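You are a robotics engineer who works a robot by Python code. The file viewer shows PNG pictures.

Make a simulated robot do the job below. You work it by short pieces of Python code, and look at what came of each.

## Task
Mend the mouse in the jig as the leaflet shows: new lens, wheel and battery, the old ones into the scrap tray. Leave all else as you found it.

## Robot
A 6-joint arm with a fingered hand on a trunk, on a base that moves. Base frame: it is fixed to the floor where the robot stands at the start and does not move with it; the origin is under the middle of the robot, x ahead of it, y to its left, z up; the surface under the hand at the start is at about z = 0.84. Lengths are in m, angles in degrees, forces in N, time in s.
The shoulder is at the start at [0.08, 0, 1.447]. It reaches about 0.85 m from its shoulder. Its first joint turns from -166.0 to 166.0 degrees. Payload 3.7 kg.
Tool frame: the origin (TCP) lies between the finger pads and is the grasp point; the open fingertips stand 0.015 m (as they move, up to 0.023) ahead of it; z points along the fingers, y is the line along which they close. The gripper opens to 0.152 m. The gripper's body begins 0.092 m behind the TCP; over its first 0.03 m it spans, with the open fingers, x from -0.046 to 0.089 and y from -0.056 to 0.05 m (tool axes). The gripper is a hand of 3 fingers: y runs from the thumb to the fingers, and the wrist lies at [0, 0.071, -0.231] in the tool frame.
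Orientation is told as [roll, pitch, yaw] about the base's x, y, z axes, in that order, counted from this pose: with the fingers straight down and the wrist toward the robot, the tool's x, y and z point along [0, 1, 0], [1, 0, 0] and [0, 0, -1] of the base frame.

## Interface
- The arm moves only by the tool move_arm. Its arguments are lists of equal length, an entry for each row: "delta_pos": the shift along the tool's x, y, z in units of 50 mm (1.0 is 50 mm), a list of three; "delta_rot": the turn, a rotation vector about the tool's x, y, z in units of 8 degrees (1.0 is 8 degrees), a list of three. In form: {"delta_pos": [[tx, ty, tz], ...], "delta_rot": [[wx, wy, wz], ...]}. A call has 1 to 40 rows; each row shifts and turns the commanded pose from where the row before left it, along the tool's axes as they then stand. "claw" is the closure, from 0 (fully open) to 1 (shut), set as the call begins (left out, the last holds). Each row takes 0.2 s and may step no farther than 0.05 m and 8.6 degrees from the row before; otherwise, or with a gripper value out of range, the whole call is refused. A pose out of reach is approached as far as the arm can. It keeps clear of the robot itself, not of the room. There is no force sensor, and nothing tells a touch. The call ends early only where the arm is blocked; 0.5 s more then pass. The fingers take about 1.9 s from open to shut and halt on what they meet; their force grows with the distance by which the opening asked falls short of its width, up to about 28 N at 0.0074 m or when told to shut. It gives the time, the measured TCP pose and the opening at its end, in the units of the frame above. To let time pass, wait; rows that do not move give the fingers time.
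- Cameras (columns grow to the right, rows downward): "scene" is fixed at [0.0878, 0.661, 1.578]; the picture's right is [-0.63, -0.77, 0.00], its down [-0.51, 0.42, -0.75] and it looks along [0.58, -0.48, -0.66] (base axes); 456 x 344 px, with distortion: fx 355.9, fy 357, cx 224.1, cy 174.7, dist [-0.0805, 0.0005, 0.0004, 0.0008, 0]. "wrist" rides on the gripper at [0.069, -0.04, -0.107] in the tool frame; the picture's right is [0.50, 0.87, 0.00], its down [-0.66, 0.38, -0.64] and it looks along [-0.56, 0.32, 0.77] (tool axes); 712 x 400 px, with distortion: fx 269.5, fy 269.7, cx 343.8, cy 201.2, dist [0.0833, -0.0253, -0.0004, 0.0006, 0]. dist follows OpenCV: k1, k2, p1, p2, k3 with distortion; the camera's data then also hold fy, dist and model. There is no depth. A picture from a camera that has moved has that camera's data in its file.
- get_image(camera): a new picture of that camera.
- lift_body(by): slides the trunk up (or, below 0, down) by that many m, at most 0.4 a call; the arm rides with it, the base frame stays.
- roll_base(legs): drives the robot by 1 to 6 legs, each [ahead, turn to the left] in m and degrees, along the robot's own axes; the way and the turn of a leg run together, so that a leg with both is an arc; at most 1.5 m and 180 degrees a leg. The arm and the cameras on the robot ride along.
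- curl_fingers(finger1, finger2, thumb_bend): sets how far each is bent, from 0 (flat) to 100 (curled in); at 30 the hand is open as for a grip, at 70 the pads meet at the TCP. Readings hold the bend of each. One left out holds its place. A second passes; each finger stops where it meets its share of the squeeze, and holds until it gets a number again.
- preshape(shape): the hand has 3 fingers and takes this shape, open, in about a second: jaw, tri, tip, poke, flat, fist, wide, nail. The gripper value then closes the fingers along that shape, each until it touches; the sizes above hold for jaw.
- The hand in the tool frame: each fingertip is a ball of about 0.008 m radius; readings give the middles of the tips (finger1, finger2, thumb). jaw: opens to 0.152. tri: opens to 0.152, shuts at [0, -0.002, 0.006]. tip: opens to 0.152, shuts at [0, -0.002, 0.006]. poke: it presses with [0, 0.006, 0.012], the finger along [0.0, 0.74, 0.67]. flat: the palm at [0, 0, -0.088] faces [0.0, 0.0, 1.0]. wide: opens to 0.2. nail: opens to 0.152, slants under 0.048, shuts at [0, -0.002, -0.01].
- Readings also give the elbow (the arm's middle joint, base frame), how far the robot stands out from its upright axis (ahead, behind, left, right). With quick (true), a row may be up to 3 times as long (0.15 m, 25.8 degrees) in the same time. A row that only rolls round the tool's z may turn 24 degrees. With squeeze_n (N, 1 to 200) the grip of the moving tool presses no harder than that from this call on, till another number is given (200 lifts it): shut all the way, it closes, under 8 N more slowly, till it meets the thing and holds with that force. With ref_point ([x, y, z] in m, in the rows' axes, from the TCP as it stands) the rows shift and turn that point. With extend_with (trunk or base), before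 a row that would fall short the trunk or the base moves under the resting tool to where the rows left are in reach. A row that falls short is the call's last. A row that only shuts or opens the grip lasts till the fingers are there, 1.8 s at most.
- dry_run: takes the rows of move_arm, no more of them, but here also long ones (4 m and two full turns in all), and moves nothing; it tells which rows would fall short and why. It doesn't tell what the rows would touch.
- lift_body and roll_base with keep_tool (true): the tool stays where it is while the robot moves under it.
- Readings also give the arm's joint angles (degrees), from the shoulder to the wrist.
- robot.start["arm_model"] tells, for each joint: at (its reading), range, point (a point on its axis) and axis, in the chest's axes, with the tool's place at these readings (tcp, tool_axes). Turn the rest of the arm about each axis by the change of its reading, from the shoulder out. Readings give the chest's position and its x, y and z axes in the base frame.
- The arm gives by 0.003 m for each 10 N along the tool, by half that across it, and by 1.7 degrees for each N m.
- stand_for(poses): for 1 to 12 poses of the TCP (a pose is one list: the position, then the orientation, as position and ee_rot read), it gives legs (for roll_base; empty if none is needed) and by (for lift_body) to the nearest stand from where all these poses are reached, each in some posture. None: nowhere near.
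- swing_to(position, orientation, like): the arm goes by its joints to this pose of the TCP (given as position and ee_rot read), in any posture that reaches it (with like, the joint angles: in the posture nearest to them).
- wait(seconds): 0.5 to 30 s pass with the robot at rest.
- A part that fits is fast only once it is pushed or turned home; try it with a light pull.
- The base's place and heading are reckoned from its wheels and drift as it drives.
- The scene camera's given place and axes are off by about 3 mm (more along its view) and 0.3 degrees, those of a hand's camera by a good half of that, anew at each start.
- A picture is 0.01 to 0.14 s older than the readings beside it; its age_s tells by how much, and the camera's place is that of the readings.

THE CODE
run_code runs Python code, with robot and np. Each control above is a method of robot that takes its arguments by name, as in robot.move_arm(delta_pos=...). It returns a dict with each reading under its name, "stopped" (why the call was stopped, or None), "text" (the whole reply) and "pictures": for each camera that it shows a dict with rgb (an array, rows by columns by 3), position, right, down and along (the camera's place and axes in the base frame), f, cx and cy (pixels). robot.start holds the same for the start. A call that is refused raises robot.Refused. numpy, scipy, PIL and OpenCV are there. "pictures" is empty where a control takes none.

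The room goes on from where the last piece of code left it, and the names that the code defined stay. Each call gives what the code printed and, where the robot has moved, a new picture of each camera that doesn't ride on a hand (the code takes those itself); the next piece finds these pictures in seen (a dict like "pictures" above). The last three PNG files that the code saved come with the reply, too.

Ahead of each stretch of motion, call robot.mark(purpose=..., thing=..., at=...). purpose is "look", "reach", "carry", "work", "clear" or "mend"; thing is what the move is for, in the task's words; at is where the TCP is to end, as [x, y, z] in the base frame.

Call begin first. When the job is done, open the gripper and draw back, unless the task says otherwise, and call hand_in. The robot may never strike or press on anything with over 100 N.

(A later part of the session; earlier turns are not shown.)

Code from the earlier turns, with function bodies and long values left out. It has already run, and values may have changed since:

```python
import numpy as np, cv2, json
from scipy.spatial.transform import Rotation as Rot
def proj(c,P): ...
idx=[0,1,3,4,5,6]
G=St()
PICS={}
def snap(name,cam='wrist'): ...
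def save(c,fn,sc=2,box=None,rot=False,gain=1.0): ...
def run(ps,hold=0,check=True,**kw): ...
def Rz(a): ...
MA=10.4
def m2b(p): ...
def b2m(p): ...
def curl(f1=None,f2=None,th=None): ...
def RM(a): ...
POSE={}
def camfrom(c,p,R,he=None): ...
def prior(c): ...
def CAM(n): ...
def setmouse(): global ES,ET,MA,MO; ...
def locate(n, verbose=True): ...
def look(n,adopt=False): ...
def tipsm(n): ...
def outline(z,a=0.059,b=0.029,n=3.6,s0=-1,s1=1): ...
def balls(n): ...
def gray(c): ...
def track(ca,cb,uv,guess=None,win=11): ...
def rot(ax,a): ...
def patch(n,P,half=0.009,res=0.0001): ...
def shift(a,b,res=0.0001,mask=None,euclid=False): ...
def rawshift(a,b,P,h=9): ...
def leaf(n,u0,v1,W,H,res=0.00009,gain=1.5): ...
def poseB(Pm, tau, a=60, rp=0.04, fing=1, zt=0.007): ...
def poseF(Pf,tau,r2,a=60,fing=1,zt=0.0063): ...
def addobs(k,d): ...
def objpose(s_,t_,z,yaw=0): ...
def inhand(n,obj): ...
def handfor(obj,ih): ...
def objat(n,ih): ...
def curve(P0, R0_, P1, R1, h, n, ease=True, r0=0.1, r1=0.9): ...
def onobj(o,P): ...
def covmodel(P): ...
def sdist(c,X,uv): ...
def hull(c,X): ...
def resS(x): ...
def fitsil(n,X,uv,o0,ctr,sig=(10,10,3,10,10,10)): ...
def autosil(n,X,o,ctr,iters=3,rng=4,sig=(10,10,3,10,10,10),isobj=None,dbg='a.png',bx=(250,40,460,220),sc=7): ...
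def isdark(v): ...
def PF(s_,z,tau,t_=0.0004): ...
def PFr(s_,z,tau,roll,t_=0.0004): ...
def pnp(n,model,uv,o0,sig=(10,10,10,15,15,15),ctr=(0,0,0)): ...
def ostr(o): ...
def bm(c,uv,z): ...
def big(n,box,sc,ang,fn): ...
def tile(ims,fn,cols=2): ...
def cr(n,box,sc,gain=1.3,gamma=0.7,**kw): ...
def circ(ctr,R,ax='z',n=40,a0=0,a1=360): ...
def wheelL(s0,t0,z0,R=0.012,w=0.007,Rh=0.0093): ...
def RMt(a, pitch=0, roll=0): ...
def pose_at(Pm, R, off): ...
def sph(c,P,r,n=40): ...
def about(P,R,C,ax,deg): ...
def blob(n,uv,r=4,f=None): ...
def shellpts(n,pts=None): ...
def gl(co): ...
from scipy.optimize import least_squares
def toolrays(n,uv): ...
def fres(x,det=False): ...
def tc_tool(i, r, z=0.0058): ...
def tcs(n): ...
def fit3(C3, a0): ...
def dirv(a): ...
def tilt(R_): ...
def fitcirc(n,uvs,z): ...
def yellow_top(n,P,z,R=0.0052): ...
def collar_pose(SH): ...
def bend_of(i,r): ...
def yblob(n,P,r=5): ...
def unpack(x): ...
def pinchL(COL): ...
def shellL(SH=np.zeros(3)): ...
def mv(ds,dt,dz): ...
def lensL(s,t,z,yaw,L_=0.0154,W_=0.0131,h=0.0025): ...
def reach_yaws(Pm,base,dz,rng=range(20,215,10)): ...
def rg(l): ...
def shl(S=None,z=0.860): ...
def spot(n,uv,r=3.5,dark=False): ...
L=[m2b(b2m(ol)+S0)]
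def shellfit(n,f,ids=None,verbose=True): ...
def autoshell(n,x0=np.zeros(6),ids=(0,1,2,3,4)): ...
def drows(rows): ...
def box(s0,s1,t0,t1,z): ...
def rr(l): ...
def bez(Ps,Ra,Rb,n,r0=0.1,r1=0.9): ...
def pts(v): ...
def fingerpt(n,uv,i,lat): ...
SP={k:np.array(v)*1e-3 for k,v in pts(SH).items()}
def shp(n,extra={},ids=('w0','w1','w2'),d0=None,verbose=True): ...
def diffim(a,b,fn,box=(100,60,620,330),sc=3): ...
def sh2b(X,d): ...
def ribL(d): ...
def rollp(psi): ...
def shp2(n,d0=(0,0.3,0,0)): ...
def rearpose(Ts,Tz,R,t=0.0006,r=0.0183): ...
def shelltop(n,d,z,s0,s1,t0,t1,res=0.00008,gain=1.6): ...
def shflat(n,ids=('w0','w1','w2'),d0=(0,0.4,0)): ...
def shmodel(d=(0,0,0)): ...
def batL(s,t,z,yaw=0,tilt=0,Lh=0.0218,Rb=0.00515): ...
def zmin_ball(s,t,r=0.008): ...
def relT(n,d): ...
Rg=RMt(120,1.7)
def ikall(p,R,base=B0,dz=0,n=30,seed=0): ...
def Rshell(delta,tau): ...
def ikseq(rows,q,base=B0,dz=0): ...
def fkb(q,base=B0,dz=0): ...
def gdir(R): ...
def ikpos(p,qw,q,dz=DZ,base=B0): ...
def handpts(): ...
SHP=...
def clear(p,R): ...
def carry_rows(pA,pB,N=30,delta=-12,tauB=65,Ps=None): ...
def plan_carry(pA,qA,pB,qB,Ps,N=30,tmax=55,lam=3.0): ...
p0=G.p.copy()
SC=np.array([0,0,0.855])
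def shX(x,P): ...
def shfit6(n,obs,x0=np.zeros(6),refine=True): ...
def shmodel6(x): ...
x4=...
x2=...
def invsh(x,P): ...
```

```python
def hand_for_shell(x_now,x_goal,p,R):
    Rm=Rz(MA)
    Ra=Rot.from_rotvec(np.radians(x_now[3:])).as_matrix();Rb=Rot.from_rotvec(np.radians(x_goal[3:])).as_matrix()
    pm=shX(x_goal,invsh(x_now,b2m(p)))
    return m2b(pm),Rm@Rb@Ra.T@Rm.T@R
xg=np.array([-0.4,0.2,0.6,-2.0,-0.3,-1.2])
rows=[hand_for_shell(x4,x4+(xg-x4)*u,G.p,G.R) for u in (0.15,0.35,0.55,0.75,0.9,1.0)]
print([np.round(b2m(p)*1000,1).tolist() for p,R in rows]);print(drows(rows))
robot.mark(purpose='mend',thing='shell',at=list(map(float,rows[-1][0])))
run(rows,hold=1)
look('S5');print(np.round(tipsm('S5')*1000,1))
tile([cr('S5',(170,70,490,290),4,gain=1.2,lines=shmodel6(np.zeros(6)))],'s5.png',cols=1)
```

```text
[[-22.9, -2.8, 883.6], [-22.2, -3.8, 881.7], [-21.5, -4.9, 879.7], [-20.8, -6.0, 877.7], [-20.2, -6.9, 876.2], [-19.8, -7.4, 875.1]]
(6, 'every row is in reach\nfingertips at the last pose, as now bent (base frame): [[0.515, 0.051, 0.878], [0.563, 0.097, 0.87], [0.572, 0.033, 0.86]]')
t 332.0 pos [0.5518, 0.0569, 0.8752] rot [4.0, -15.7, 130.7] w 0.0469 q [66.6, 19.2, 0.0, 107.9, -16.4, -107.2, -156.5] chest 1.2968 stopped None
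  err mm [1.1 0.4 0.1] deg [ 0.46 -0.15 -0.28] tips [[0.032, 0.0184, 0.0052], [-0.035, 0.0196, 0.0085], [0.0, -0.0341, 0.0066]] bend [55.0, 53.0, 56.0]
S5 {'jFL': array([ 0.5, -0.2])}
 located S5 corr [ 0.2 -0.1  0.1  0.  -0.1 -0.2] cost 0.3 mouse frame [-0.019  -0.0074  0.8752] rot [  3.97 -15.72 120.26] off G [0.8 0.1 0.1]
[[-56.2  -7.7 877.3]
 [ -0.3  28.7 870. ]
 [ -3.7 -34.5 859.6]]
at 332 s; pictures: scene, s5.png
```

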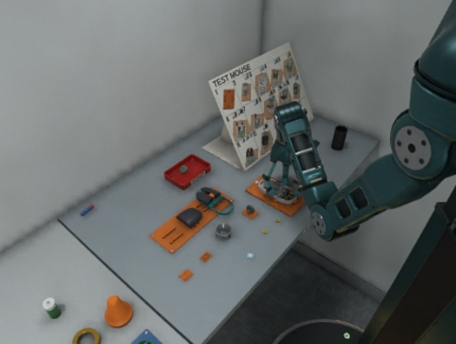

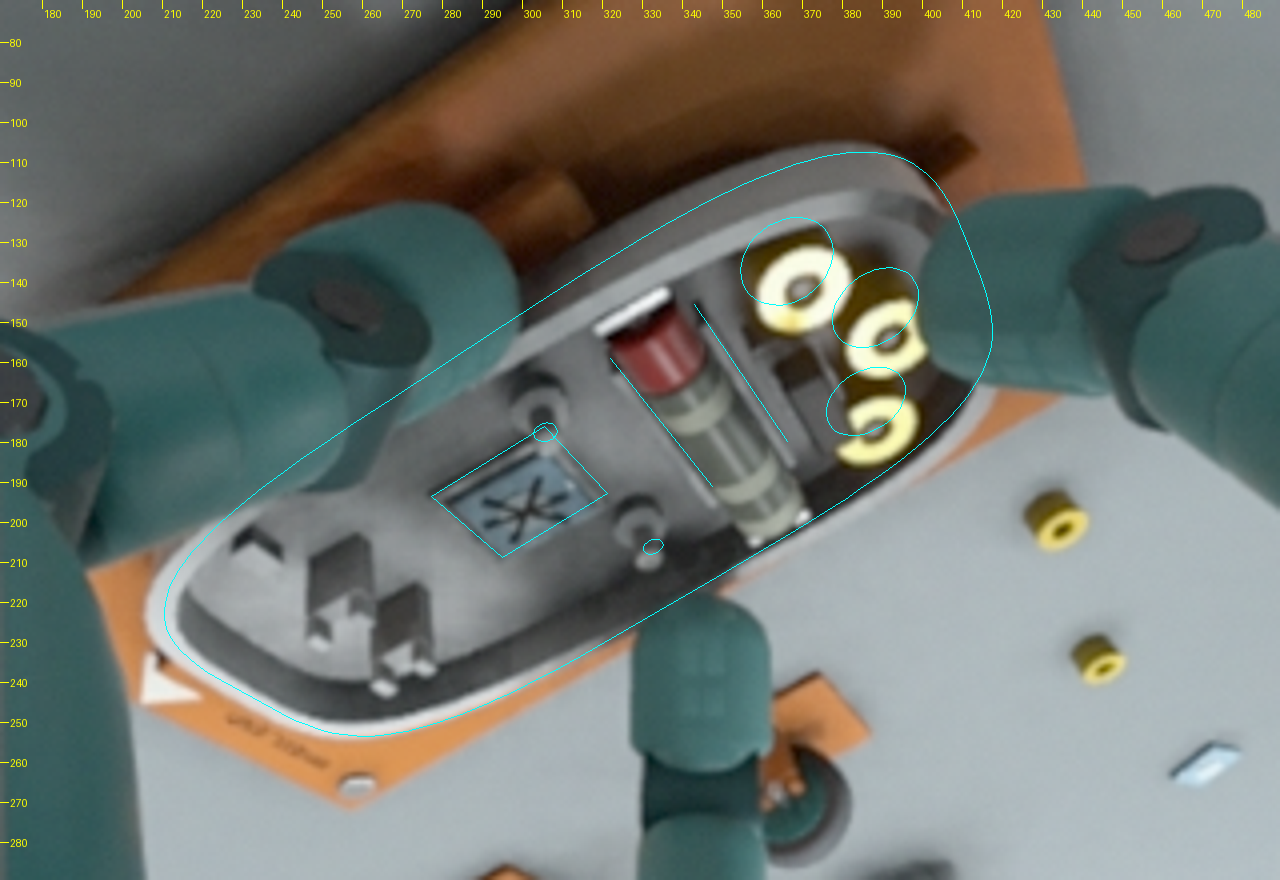

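```python
x5=shfit6('S5',dict(w0=(370.2,141.7),w1=(391.8,153.7),w2=(388.3,176.2),pR=(306,182),pL=(331.5,209.5),lc=(301.2,197),qFR=(277.5,194)))
print(np.round(shX(x5,[[-0.0595,0,0.8474],[0.0595,0,0.8474],[0,0.029,0.8474],[0,-0.029,0.8474]])*1000,1))
print(np.round(invsh(x5,tipsm('S5'))*1000,1))
tile([cr('S5',(170,70,490,290),4,gain=1.2,lines=shmodel6(x5))],'s5.png',cols=1)
tile([cr('S1',(260,85,460,200),4,gain=2.2,gamma=0.6),cr('S4',(260,85,460,200),4,gain=2.2,gamma=0.6),cr('S5',(260,85,460,200),4,gain=2.2,gamma=0.6),cr('S0',(260,70,460,185),4,gain=2.2,gamma=0.6)],'s5b.png')
```

```text
S5 [ 0.15 -0.03  2.14 -1.3   3.05 -1.58] 1.02
[[-59.6   1.5 852.7]
 [ 59.1  -1.9 846.4]
 [  0.5  28.8 848.9]
 [ -1.  -29.2 850.2]]
[[-57.1  -9.7 872. ]
 [ -2.   28.4 868.5]
 [ -3.  -34.6 856.5]]
at 332 s; pictures: s5.png, s5b.png
```

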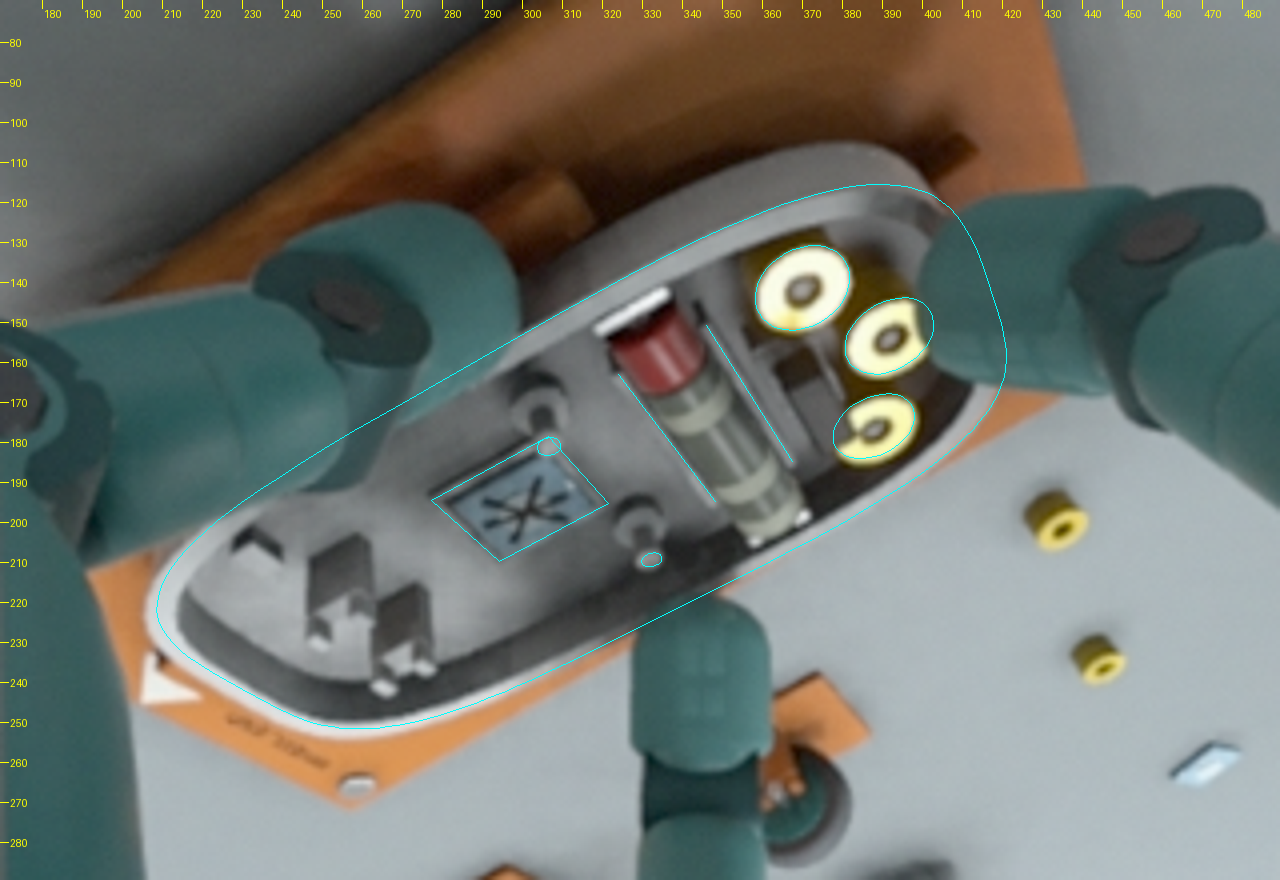

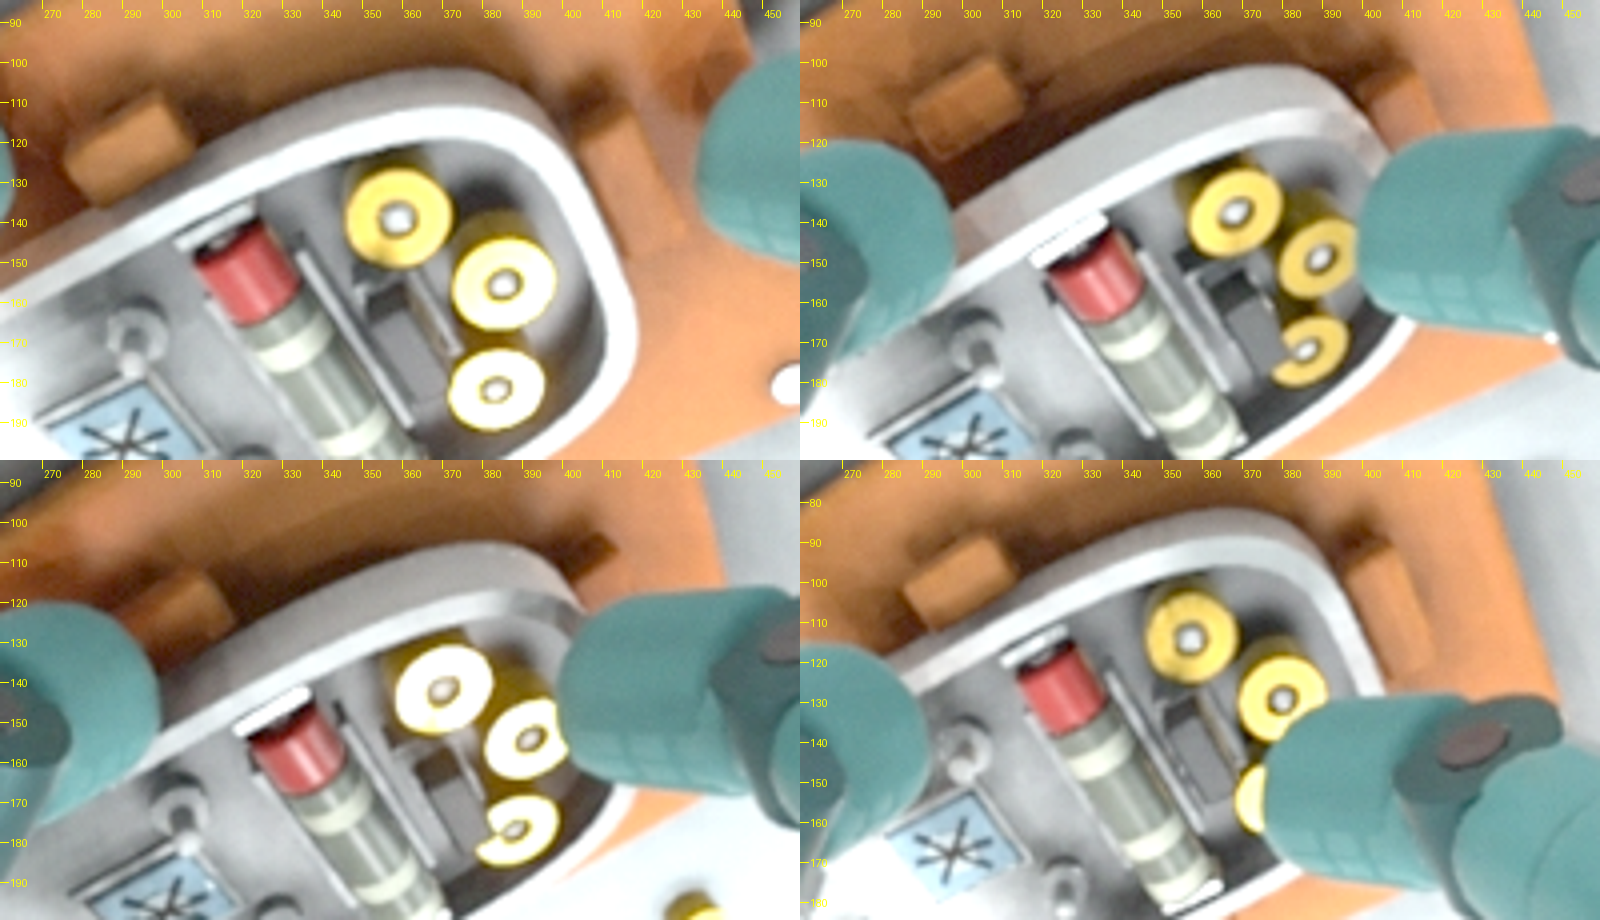

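```python
xg=np.array([1.6,0.2,0.2,-1.3,0.0,-1.2])
x_mid=x5+np.array([1.5,0.2,0,0,0,0.3])
rows=[hand_for_shell(x5,x,G.p,G.R) for x in (x_mid,0.5*(x_mid+xg),xg)]
robot.mark(purpose='mend',thing='shell',at=list(map(float,rows[-1][0])))
run(rows,hold=0)
look('S6')
tile([cr('S6',(170,70,490,290),4,gain=1.2,lines=shmodel6(np.zeros(6)))],'s5.png',cols=1)
```

```text
t 333.1 pos [0.5509, 0.0577, 0.8721] rot [1.6, -13.9, 131.9] w 0.0487 q [67.2, 17.2, 0.0, 110.3, -14.7, -104.9, -156.1] chest 1.2968 stopped None
  err mm [-0.3  1.  -0. ] deg [ 0.13 -0.08 -0.09] tips [[0.032, 0.0184, 0.0052], [-0.0337, 0.0202, 0.0068], [0.0003, -0.0352, 0.0057]] bend [55.0, 54.0, 55.0]
S6 {'jFL': array([-0.2, -0.6])}
 located S6 corr [ 0.   0.2  0.3  0.2 -0.2  0.1] cost 0.5 mouse frame [-0.019  -0.0069  0.8726] rot [  1.49 -13.99 121.52] off G [0.2 0.5 0.5]
at 333 s; pictures: scene, s5.png
```

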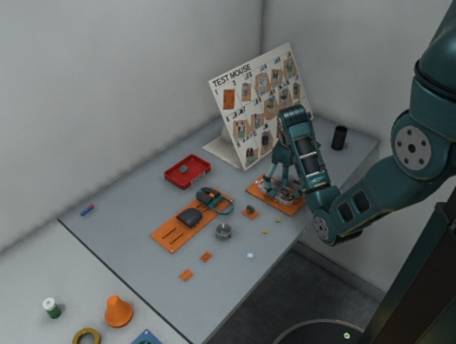

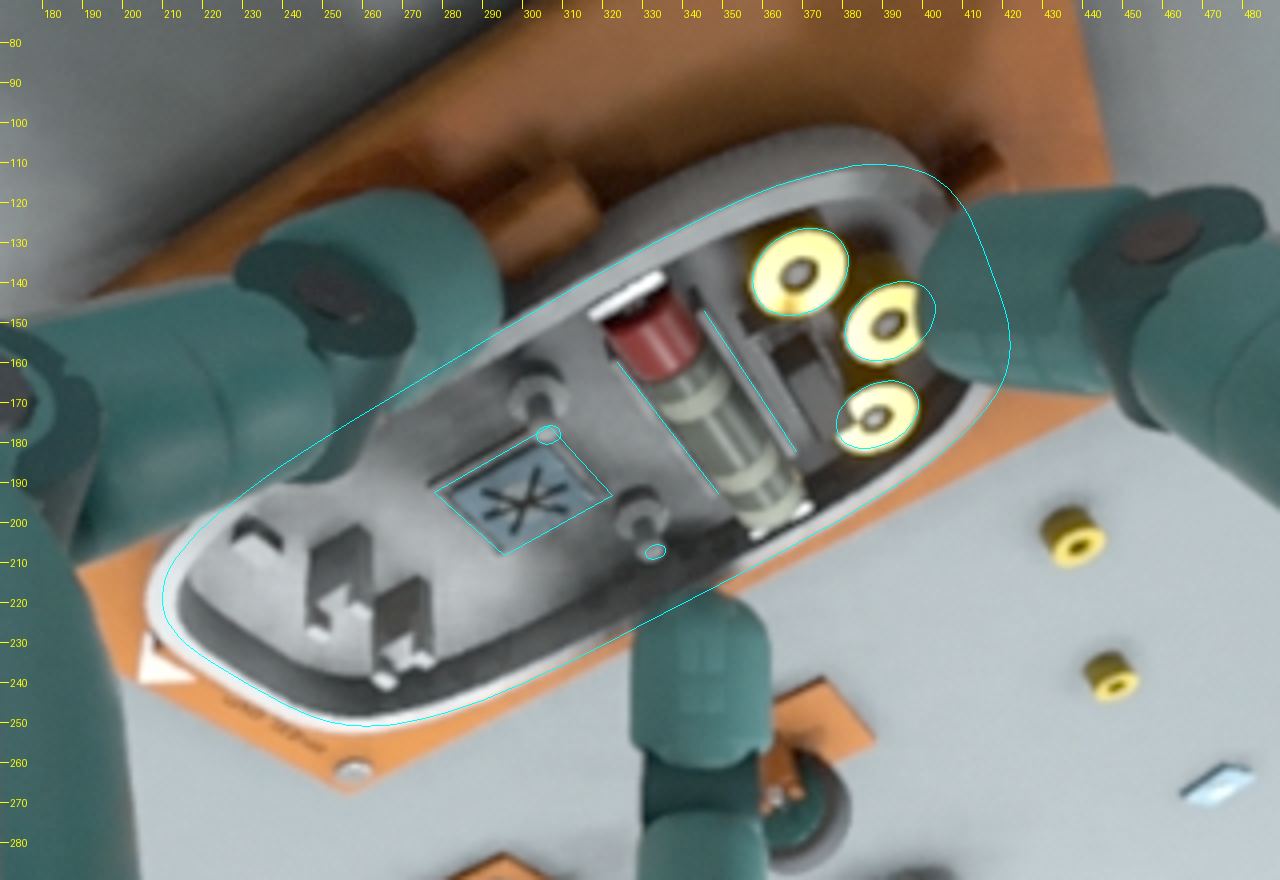

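```python
OL=b2m(L[0])[:,:2]
from scipy.optimize import brentq
def dist_out(p):
    A=OL;B=np.roll(OL,-1,0);d=B-A;u=np.clip(((p-A)*d).sum(1)/np.maximum((d*d).sum(1),1e-12),0,1);C=A+u[:,None]*d
    k=np.argmin(np.linalg.norm(p-C,axis=1));return np.linalg.norm(p-C[k]),(p-C[k])/np.linalg.norm(p-C[k])
print(OL[:,0].min(),OL[:,0].max(),OL[:,1].min(),OL[:,1].max())
ds0=0.0004
t1=0.0172
s1=brentq(lambda s:dist_out(np.array([s,t1]))[0]-0.0075,-0.075,-0.058)
T1=np.array([s1+ds0,t1]);T2=np.array([-0.0010,0.0365]);T3=np.array([-0.0003,-0.0365])
print(T1,dist_out(T1-[ds0,0]))
from scipy.optimize import minimize
Cc=minimize(lambda c:sum(np.linalg.norm(c-T) for T in (T1,T2,T3))*1000,[-0.02,0.01],method='Nelder-Mead',options=dict(xatol=1e-6,fatol=1e-7)).x
rs_=[np.linalg.norm(T-Cc) for T in (T1,T2,T3)];az_=[np.degrees(np.arctan2(*(T-Cc)[::-1]))%360 for T in (T1,T2,T3)]
print(Cc,np.round(rs_,4),np.round(az_,1))
bnum=lambda r:47+(52.3-r*1000)/1.8
print([round(bnum(r),1) for r in rs_])
x=x4;bot=np.c_[OL,np.full(len(OL),0.8474)]
tile([cr('S4',(190,90,470,270),5,gain=1.6,lines=[m2b(shX(x4,bot)),m2b(shX(x4,b2m(L[0])))]),cr('S0',(200,70,480,250),5,gain=1.8,lines=[m2b(bot),L[0],box(-0.0228,-0.0087,-0.0365,-0.030,0.8535),box(-0.0665,-0.060,-0.008,0.008,0.8535)])],'s6.png',cols=1)
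```

```text
-0.06048848063080241 0.0585 -0.02899858187976822 0.029598581879768236
[-0.0658  0.0172] (np.float64(0.007500000000366398), array([-0.9529,  0.3032]))
[-0.0202  0.0113] [0.046  0.0317 0.0518] [172.6  52.6 292.6]
[np.float64(50.5), np.float64(58.4), np.float64(47.3)]
at 333 s; pictures: s6.png
```

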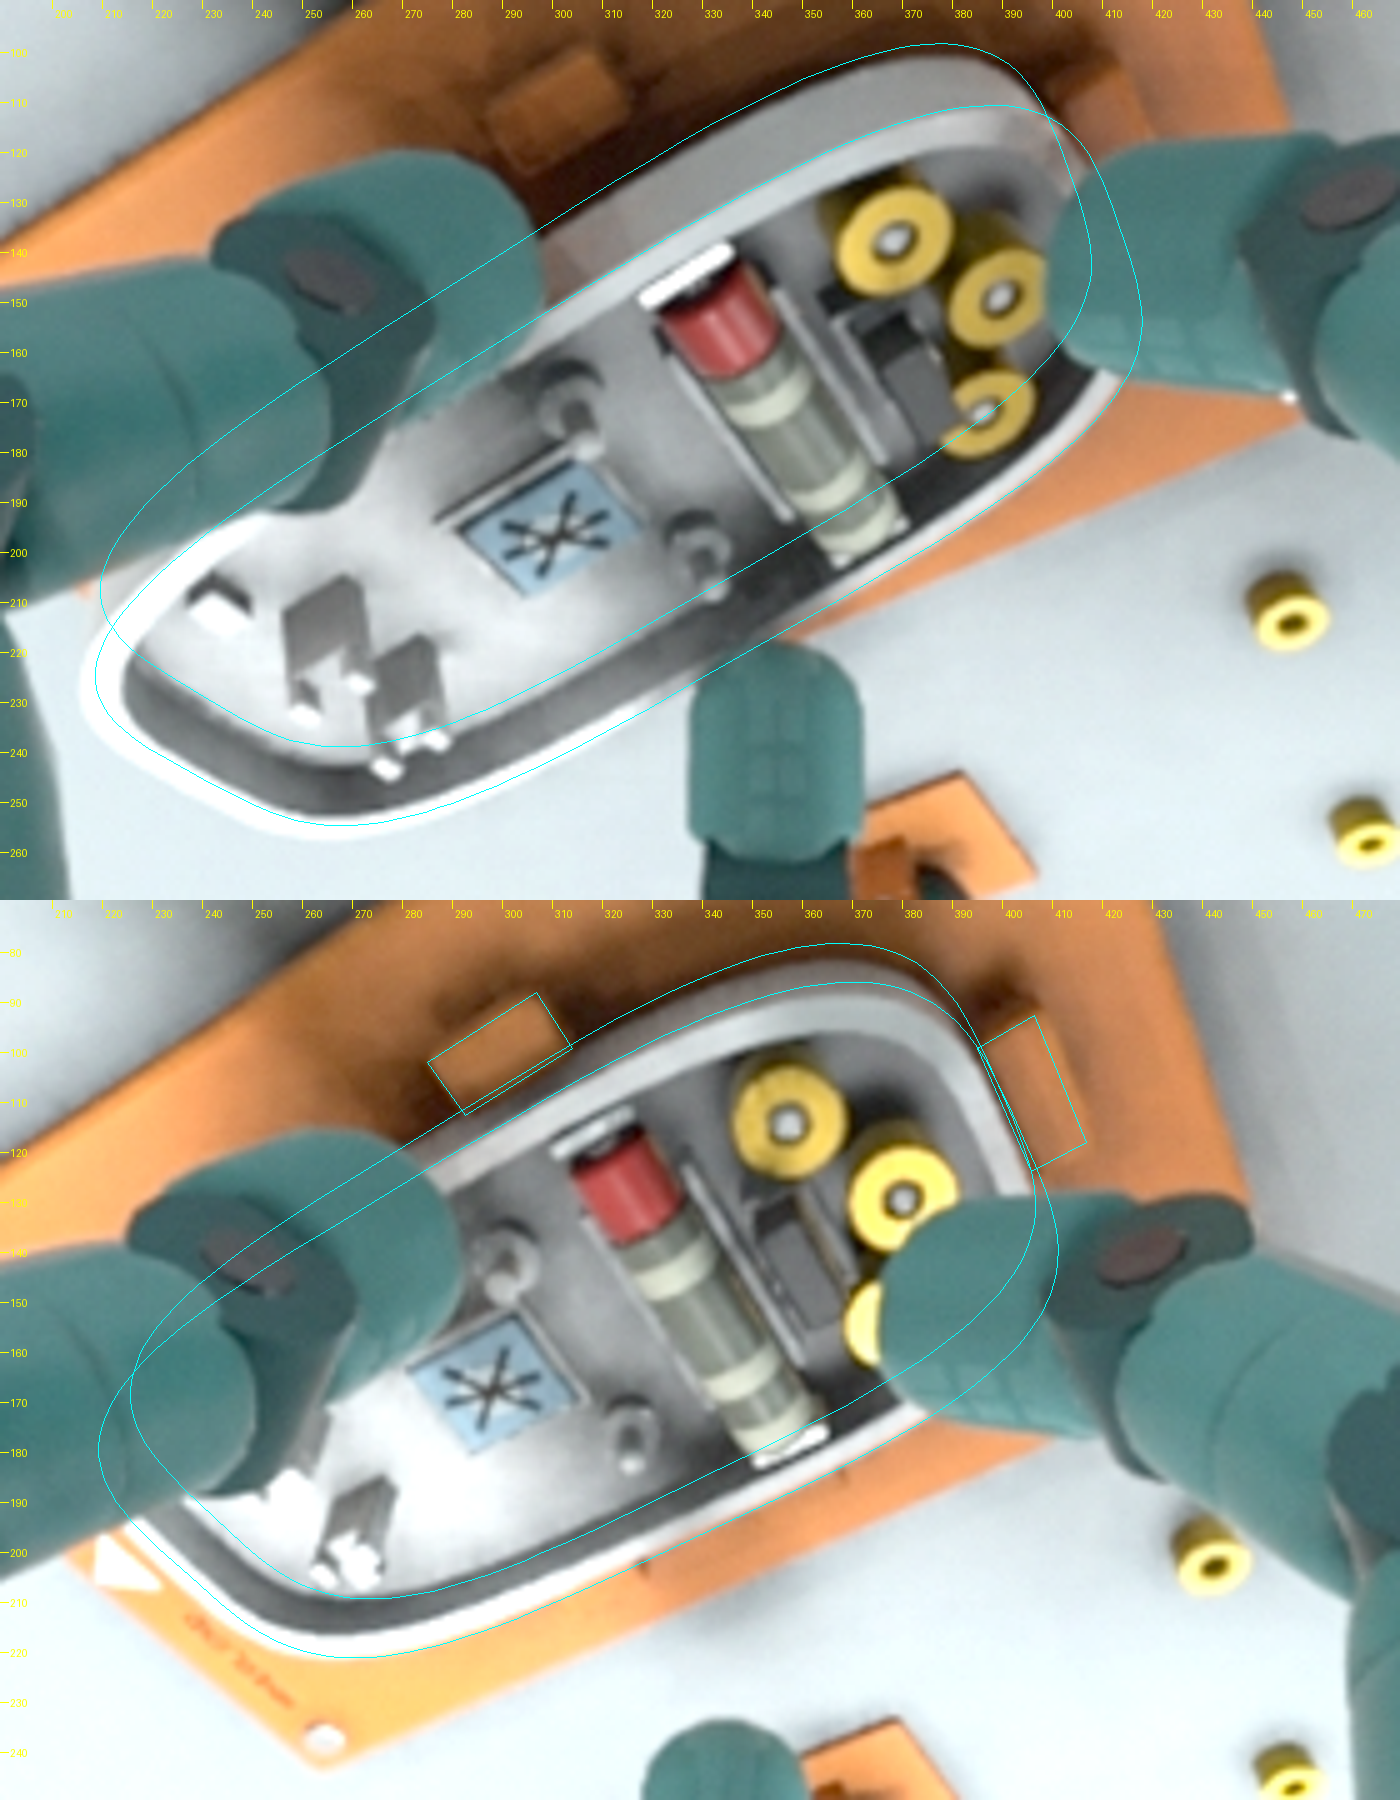

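```python
Rg=RM(112.5); pg=m2b(np.array([-0.0200,0.0112,0.8635]))
robot.mark(purpose='mend',thing='shell',at=list(map(float,pg)))
curl(48,55.5,44.5)
p0=G.p.copy();pt=pg+mv(-0.0004,-0.001,0.013)
rows=bez([p0,p0+mv(0,0.002,0.012),pt+mv(0,-0.004,0.006),pt],G.R,Rg,6,r0=0.0,r1=0.85)
run(rows,hold=1,squeeze_n=16)
look('S7');print(np.round(tipsm('S7')*1000,1))
T=tipsm('S7');T[:,2]=0.8572
TABS=[box(a,b,sg*0.030,sg*0.0365,0.8535) for a,b in ((-0.0228,-0.0087),(0.0087,0.0228)) for sg in (1,-1)]+[box(-0.067,-0.060,-0.0083,0.0083,0.8535)]
tile([cr('S7',(170,50,490,270),4,gain=1.3,lines=TABS+[(circ(t_,0.008),'red') for t_ in T])],'s7.png',cols=1)
```

```text
t 334.4 pos [0.5523, 0.0594, 0.8716] rot [1.3, -14.1, 132.0] w 0.0828 q [67.2, 17.3, 0.0, 110.1, -14.4, -104.8, -156.0] chest 1.2969 stopped None
  err mm [ 1.1  2.7 -0.5] deg [ 0.47 -0.16 -0.06] tips [[0.043, 0.0243, 0.0066], [-0.0314, 0.0182, 0.0074], [0.0001, -0.0627, 0.0058]] bend [48.0, 54.0, 43.0]
[(48.0, np.float64(0.0494), 0.0066), (54.0, np.float64(0.0363), 0.0074), (43.0, np.float64(0.0627), 0.0058)]
t 336.1 pos [0.548, 0.076, 0.8766] rot [-0.2, -0.1, 122.7] w 0.078 q [58.4, 9.2, 0.0, 120.8, -29.4, -99.8, -143.7] chest 1.2965 stopped None
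  err mm [1.1 2.3 0.1] deg [ 0.19 -0.11 -0.19] tips [[0.043, 0.0243, 0.0066], [-0.0322, 0.0177, 0.0051], [-0.0004, -0.058, 0.0054]] bend [48.0, 55.0, 44.0]
S7 {'jFL': array([-0.3,  1.2])}
 located S7 corr [-0.3 -0.3 -0.6 -0.3  0.5 -0.1] cost 1.9 mouse frame [-0.0194  0.0115  0.8758] rot [ -0.26  -0.07 112.24] off G [ 0.7  1.5 -0.7]
[[-68.4  17.8 869. ]
 [  3.7  40.1 870.9]
 [  2.9 -42.  870.3]]
at 336 s; pictures: scene, s7.png
```

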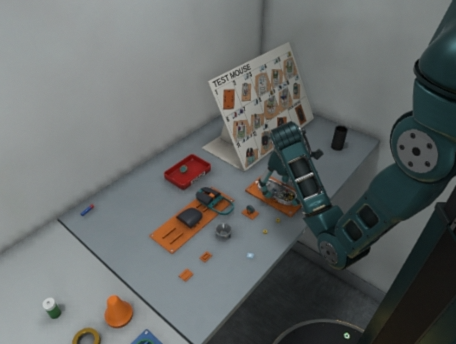

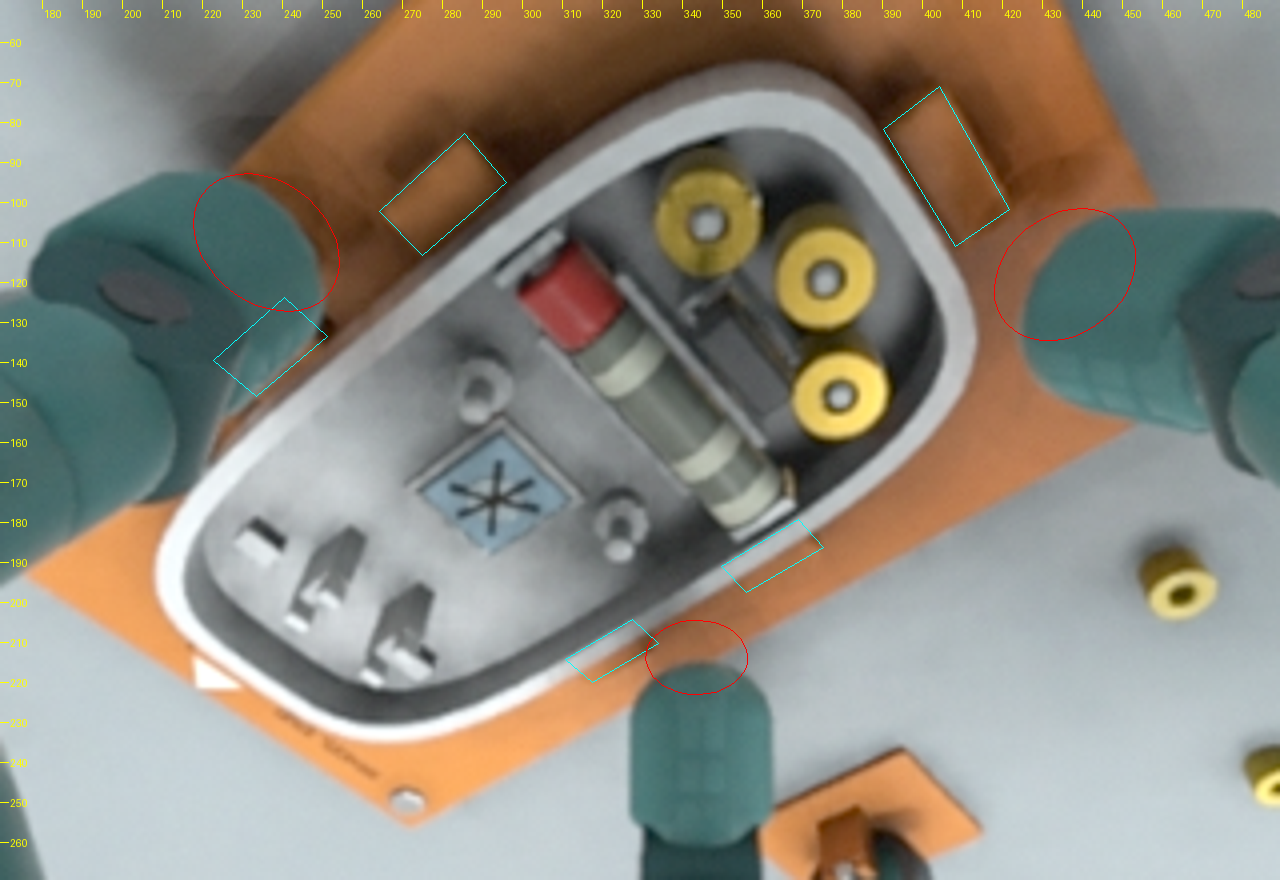

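```python
p0=G.p.copy();pe=p0+mv(-0.0016,-0.0005,-0.0128)
robot.mark(purpose='reach',thing='shell',at=list(map(float,pe)))
run([(p0+mv(-0.0016,-0.0005,z),Rg) for z in (-0.004,-0.009,-0.012,-0.0128)])
look('S8');print(np.round(tipsm('S8')*1000,1))
```

```text
t 337.2 pos [0.5454, 0.0747, 0.8641] rot [-0.2, -0.2, 122.8] w 0.078 q [58.6, 7.8, 0.0, 119.5, -29.1, -97.4, -142.5] chest 1.2965 stopped None
  err mm [-0.   1.7  0.4] deg [ 0.28 -0.06 -0.09] tips [[0.043, 0.0243, 0.0066], [-0.0322, 0.0177, 0.0051], [-0.0004, -0.058, 0.0054]] bend [48.0, 55.0, 44.0]
S8 {'jFL': array([0.1, 0.2])}
 located S8 corr [ 0.  -0.1 -0.1 -0.1  0.1 -0.1] cost 0.1 mouse frame [-0.0217  0.0108  0.8633] rot [ -0.21  -0.23 112.4 ] off G [ 0.1  1.1 -0.4]
[[-70.7  16.9 856.7]
 [  1.3  39.5 858.4]
 [  0.8 -42.6 857.7]]
at 337 s; pictures: scene
```

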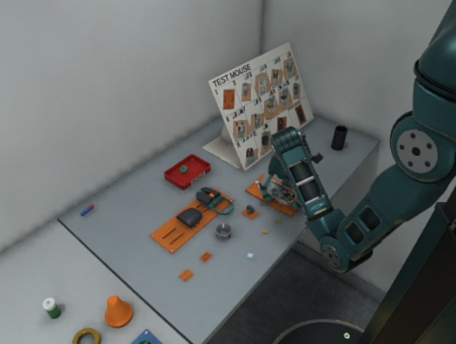

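```python
curl(53.4,59.9,49.3)
look('S9');print(np.round(tipsm('S9')*1000,1))
tile([cr('S8',(170,60,490,280),3,gain=1.3),cr('S9',(170,60,490,280),3,gain=1.3)],'s9.png')
```

```text
t 338.3 pos [0.5467, 0.0743, 0.8646] rot [-0.2, -0.2, 122.8] w 0.0642 q [58.6, 8.0, 0.0, 119.5, -29.0, -97.6, -142.6] chest 1.2965 stopped None
  err mm [1.3 1.3 0.9] deg [ 0.28 -0.06 -0.09] tips [[0.0361, 0.0209, 0.0068], [-0.0269, 0.0152, 0.0069], [-0.0004, -0.0486, 0.0059]] bend [52.0, 58.0, 49.0]
[(52.0, np.float64(0.0417), 0.0068), (58.0, np.float64(0.0309), 0.0069), (49.0, np.float64(0.0486), 0.0059)]
S9 {'jFL': array([-0.2,  0.8])}
 located S9 corr [-0.2 -0.2 -0.4 -0.2  0.4 -0.1] cost 0.9 mouse frame [-0.021   0.0109  0.8642] rot [ -0.24  -0.2  112.42] off G [0.8 1.4 0.5]
[[-62.3  16.5 857.3]
 [ -1.9  35.3 857.5]
 [ -2.1 -33.8 858.2]]
at 338 s; pictures: scene, s9.png
```

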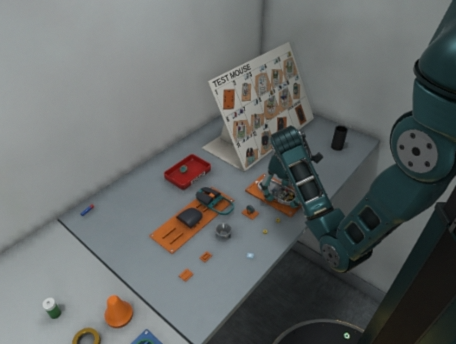

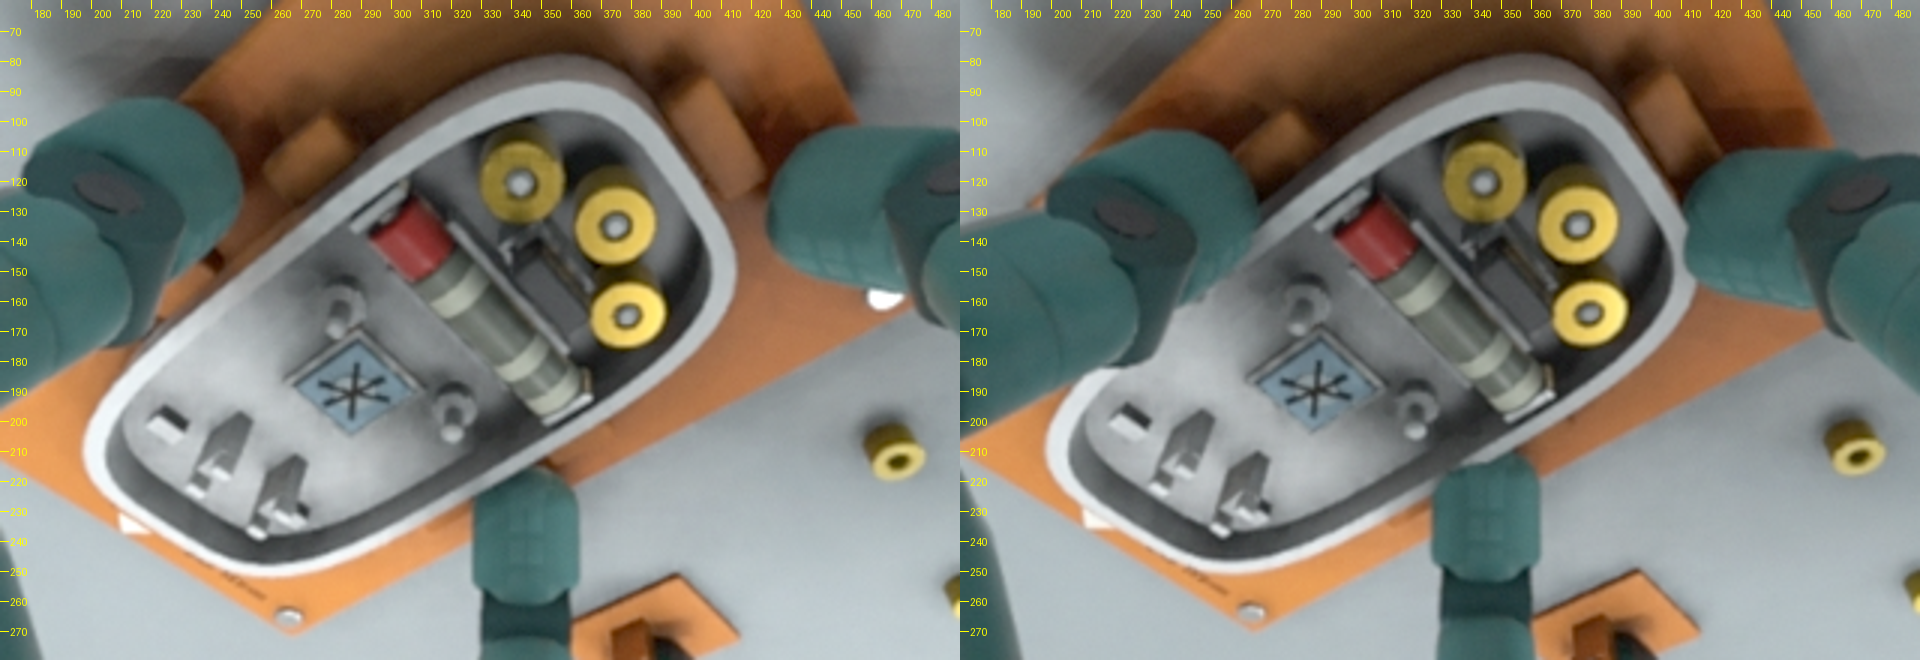

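```python
p0=G.p.copy()
robot.mark(purpose='carry',thing='shell',at=list(map(float,p0+mv(0,0,0.012))))
run([(p0+mv(0,0,z),Rg) for z in (0.002,0.005,0.009,0.012)],hold=1)
look('S10');print(np.round(tipsm('S10')*1000,1))
tile([cr('S9',(170,60,490,280),3,gain=1.3),cr('S10',(170,60,490,280),3,gain=1.3)],'s9.png')
```

```text
t 339.5 pos [0.5453, 0.0749, 0.8756] rot [-0.3, -0.1, 122.8] w 0.0637 q [58.5, 8.8, 0.0, 121.1, -29.3, -99.7, -143.7] chest 1.2965 stopped None
  err mm [-0.1  1.9 -0.1] deg [ 0.25 -0.2  -0.09] tips [[0.0361, 0.0209, 0.0068], [-0.0269, 0.0152, 0.0069], [-0.0004, -0.0486, 0.0059]] bend [52.0, 58.0, 49.0]
S10 {}
 located S10 corr [0. 0. 0. 0. 0. 0.] cost 0.0 mouse frame [-0.0218  0.0116  0.8754] rot [ -0.34  -0.1  112.36] off G [-0.1  2.  -0.3]
[[-63.1  17.3 868.5]
 [ -2.7  36.  868.7]
 [ -2.9 -33.1 869.5]]
at 340 s; pictures: scene, s9.png
```

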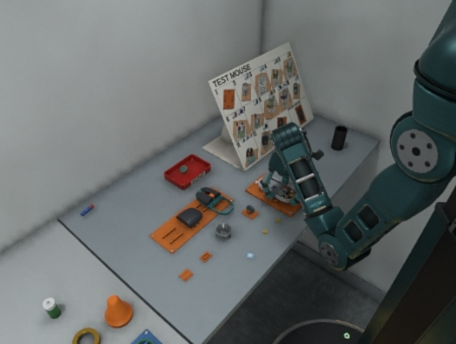

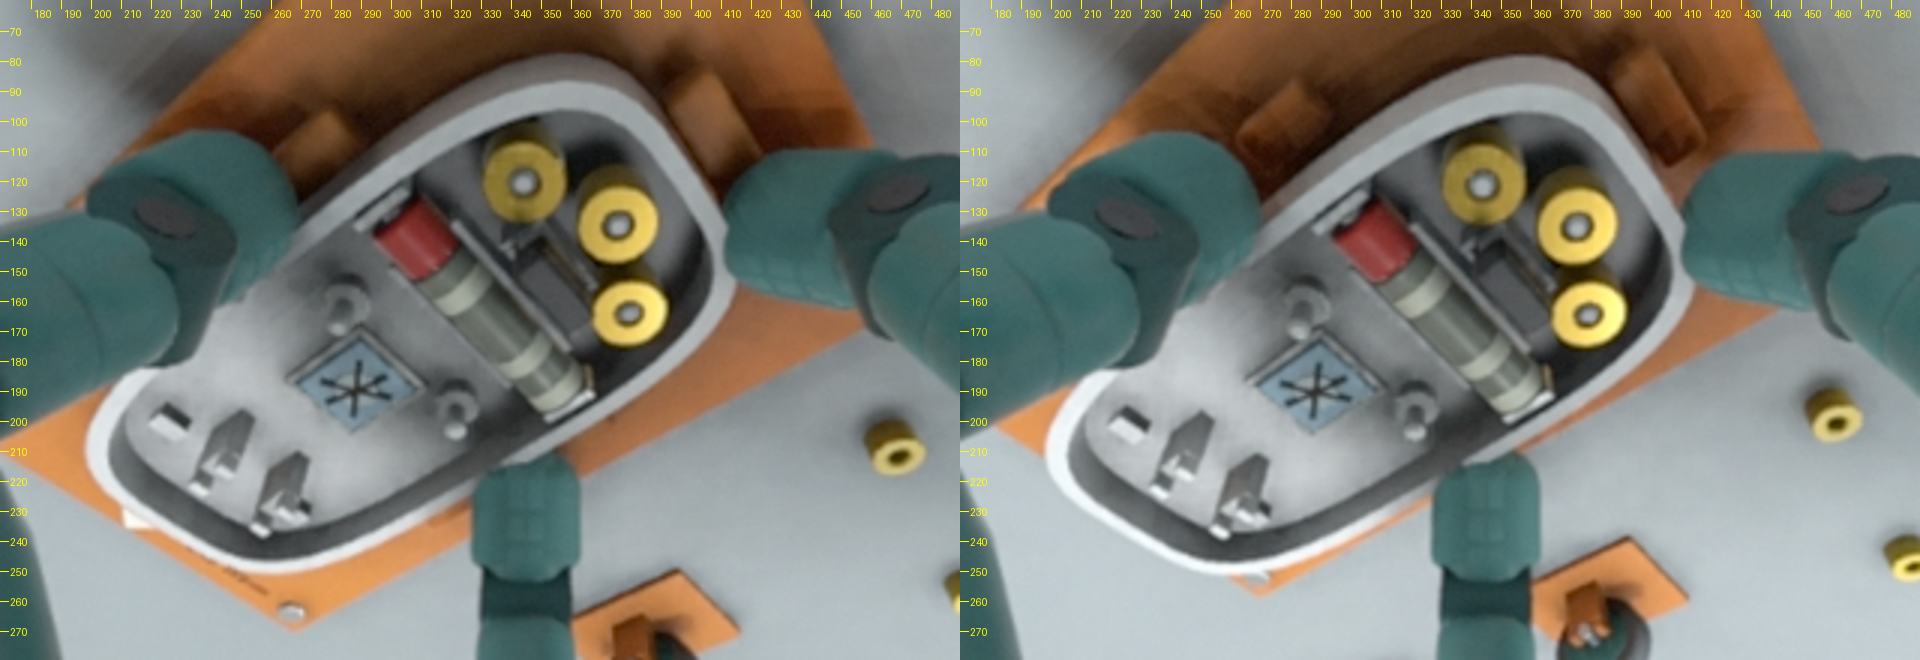

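```python
print('old wheel',bm(CAM('B30'),[(431,367)],0.848))
pg,Rg=POSE['S9'][0].copy(),POSE['S9'][1].copy()
SHT=(m2b(SHP+[0.0006,0.0002,0])-pg)@Rg
DZ=1.2965-1.4476
qA=np.array(G.last['joint angles']);pA=G.p.copy()
print(np.round((fkb(qA,dz=DZ)[0]-pA)*1000,1))
qA=ikseq([(G.p,G.R)],qA,dz=DZ)[0][0]
pB=m2b(np.array([0.292,0.078,0.966]));RB=Rshell(0,62)@Rg
qB=[q for q in ikall(pB,RB,dz=DZ,n=12) if q[5]<0][0]
print(qA[idx].round(),qB[idx].round())
Ps=[pA,pA+[0,0,0.105],m2b(np.array([0.12,0.105,0.995])),pB]
QS=plan_carry(pA,qA,pB,qB,Ps,N=30,tmax=54)
prev=G.R;CR=[]
for k,q in enumerate(QS):
    p,R,_=fkb(q,dz=DZ);st=np.degrees(Rot.from_matrix(prev.T@R).magnitude());prev=R;CR.append((p,R))
    print(k,np.round(b2m(p),3),q[idx].round(),np.round(gdir(R)),np.round(clear(p,R),3),round(st,1))
pD=m2b(np.array([0.298,0.076,0.952]))
r2=[(pD,Rshell(0,t)@Rg) for t in (75,85,95,100,105)]
for (p,R),(q,e) in zip(r2,ikseq(r2,QS[-1],dz=DZ)): print('  ',q[idx].round(),round(e,1),np.round(gdir(R)),np.round(clear(p,R),3))
print(drows(CR+[(pB+(pD-pB)*min(1,(t-62)/24),Rshell(0,t)@Rg) for t in (69,76,83,90,95,100,105)]))
```

```text
old wheel [[0.3125 0.1133 0.848 ]]
[-1.6  1.7 -0.9]
[  59.    9.  121.  -29. -100. -144.] [ 60.  34.  78.  49. -85.  35.]
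0 [-0.022  0.01   0.886] [  59.    9.  124.  -29. -100. -144.] [  3. 162.] [0.87  0.867 9.   ] 2.7
1 [-0.02   0.011  0.896] [  60.    7.  128.  -27.  -99. -139.] [   8. -173.] [0.874 0.873 9.   ] 6.9
2 [-0.018  0.012  0.905] [  62.    6.  131.  -25.  -99. -134.] [  14. -165.] [0.879 0.878 9.   ] 6.9
3 [-0.015  0.014  0.913] [  64.    4.  134.  -23.  -98. -129.] [  19. -159.] [0.885 0.883 9.   ] 6.8
4 [-0.011  0.017  0.921] [  65.    3.  136.  -20.  -98. -124.] [  25. -154.] [0.89  0.887 9.   ] 6.8
5 [-0.006  0.019  0.928] [  67.    2.  137.  -18.  -98. -118.] [  30. -149.] [0.896 0.892 9.   ] 6.8
6 [-0.     0.023  0.935] [  68.    1.  138.  -15.  -97. -112.] [  35. -143.] [0.902 0.896 9.   ] 6.9
7 [0.006 0.026 0.941] [  69.    1.  139.  -13.  -97. -106.] [  41. -138.] [0.909 0.9   9.   ] 7.0
8 [0.013 0.03  0.947] [ 70.  -0. 139. -10. -96. -99.] [  46. -133.] [0.916 0.904 9.   ] 7.1
9 [0.021 0.033 0.952] [ 71.  -1. 139.  -7. -95. -92.] [  50. -128.] [0.923 0.908 9.   ] 7.2
10 [0.03  0.037 0.957] [ 71.  -1. 138.  -4. -95. -86.] [  55. -122.] [0.924 0.912 9.   ] 7.1
11 [0.039 0.042 0.961] [ 70.   0. 137.  -4. -97. -79.] [  57. -117.] [0.925 0.916 9.   ] 6.5
12 [0.049 0.046 0.965] [  69.    2.  136.   -3. -101.  -72.] [  59. -111.] [0.925 0.921 9.   ] 6.5
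13 [0.059 0.05  0.968] [  67.    4.  135.   -2. -105.  -65.] [  60. -104.] [0.925 0.925 9.   ] 6.8
14 [0.071 0.054 0.971] [  67.    6.  133.   -1. -109.  -58.] [ 61. -98.] [0.925 0.928 9.   ] 6.9
15 [0.082 0.058 0.973] [  66.    8.  131.    2. -111.  -51.] [ 61. -91.] [0.925 0.931 9.   ] 6.7
16 [0.094 0.062 0.975] [  64.    9.  130.    3. -111.  -44.] [ 63. -87.] [0.924 0.931 9.   ] 5.6
17 [0.107 0.066 0.977] [  63.   10.  128.    4. -111.  -37.] [ 64. -82.] [0.922 0.929 9.   ] 5.8
18 [0.12  0.069 0.978] [  62.   12.  126.    7. -111.  -30.] [ 65. -77.] [0.921 0.925 9.   ] 6.1
19 [0.134 0.072 0.979] [  61.   13.  123.   10. -111.  -23.] [ 66. -71.] [0.92  0.921 9.   ] 6.4
20 [0.148 0.075 0.979] [  61.   15.  120.   14. -111.  -16.] [ 66. -64.] [0.92  0.916 9.   ] 6.7
21 [0.163 0.078 0.979] [  61.   18.  116.   19. -111.  -10.] [ 66. -57.] [0.921 0.911 0.01 ] 7.0
22 [0.178 0.08  0.979] [  61.   21.  111.   24. -111.   -3.] [ 65. -49.] [0.925 0.906 0.015] 7.5
23 [0.193 0.081 0.978] [  62.   24.  105.   30. -111.    3.] [ 63. -41.] [0.93  0.901 0.023] 8.2
24 [0.209 0.082 0.977] [  62.   26.  101.   34. -109.    9.] [ 63. -33.] [0.932 0.898 0.031] 7.5
25 [0.225 0.083 0.975] [  62.   27.   97.   38. -104.   15.] [ 64. -27.] [0.934 0.894 0.033] 7.5
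26 [0.241 0.083 0.973] [ 61.  28.  93.  41. -99.  20.] [ 64. -20.] [ 0.936  0.891 -0.002] 7.8
27 [0.258 0.082 0.971] [ 61.  29.  89.  44. -94.  26.] [ 64. -13.] [0.938 0.889 0.002] 7.9
28 [0.275 0.08  0.969] [ 60.  31.  84.  46. -89.  30.] [64. -6.] [0.938 0.888 0.007] 7.6
29 [0.292 0.078 0.966] [ 60.  34.  78.  49. -85.  35.] [62.  0.] [0.932 0.887 0.011] 6.9
   [ 61.  29.  74.  57. -72.  18.] 0.0 [75.  0.] [0.914 0.869 0.009]
   [ 61.  26.  70.  66. -64.   3.] 0.0 [85.  0.] [0.904 0.87  0.009]
   [ 62.  26.  61.  79. -59. -17.] 0.0 [95.  0.] [0.884 0.872 0.009]
   [ 62.  27.  55.  87. -58. -29.] 0.0 [100.   0.] [0.873 0.873 0.009]
   [ 62.  30.  46.  96. -58. -42.] 0.0 [105.   0.] [0.859 0.875 0.009]
(37, 'every row is in reach\nfingertips at the last pose, as now bent (base frame): [[0.846, 0.19, 0.996], [0.865, 0.173, 0.937], [0.852, 0.242, 0.937]]')
at 340 s; pictures: scene
```

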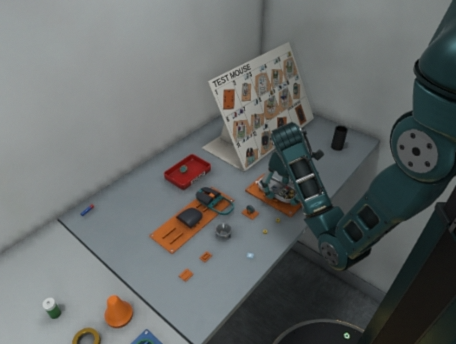

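```python
robot.mark(purpose='carry',thing='old battery and old lens',at=list(map(float,CR[-1][0])))
CR0=(G.p.copy(),G.R.copy())
run(CR)
snap('D0');POSE['D0']=prior(PICS['D0'])
print(gdir(POSE['D0'][1]),b2m(POSE['D0'][0]))
save(PICS['D0'],'d0.png',sc=2,gain=1.3)
```

```text
t 346.0 pos [0.8438, 0.1978, 0.967] rot [60.0, -19.3, -69.0] w 0.0632 q [59.9, 33.7, 0.0, 78.6, 48.9, -85.1, 35.2] chest 1.2965 stopped None
  err mm [1.8 1.  1. ] deg [ 0.48  0.09 -0.14] tips [[0.0364, 0.0209, 0.0065], [-0.0269, 0.0152, 0.0069], [0.0003, -0.0478, 0.0055]] bend [52.0, 58.0, 49.0]
(np.float64(61.95157122002453), np.float64(0.5651805319360358)) [0.2931 0.0776 0.9666]
at 346 s; pictures: scene, d0.png
```

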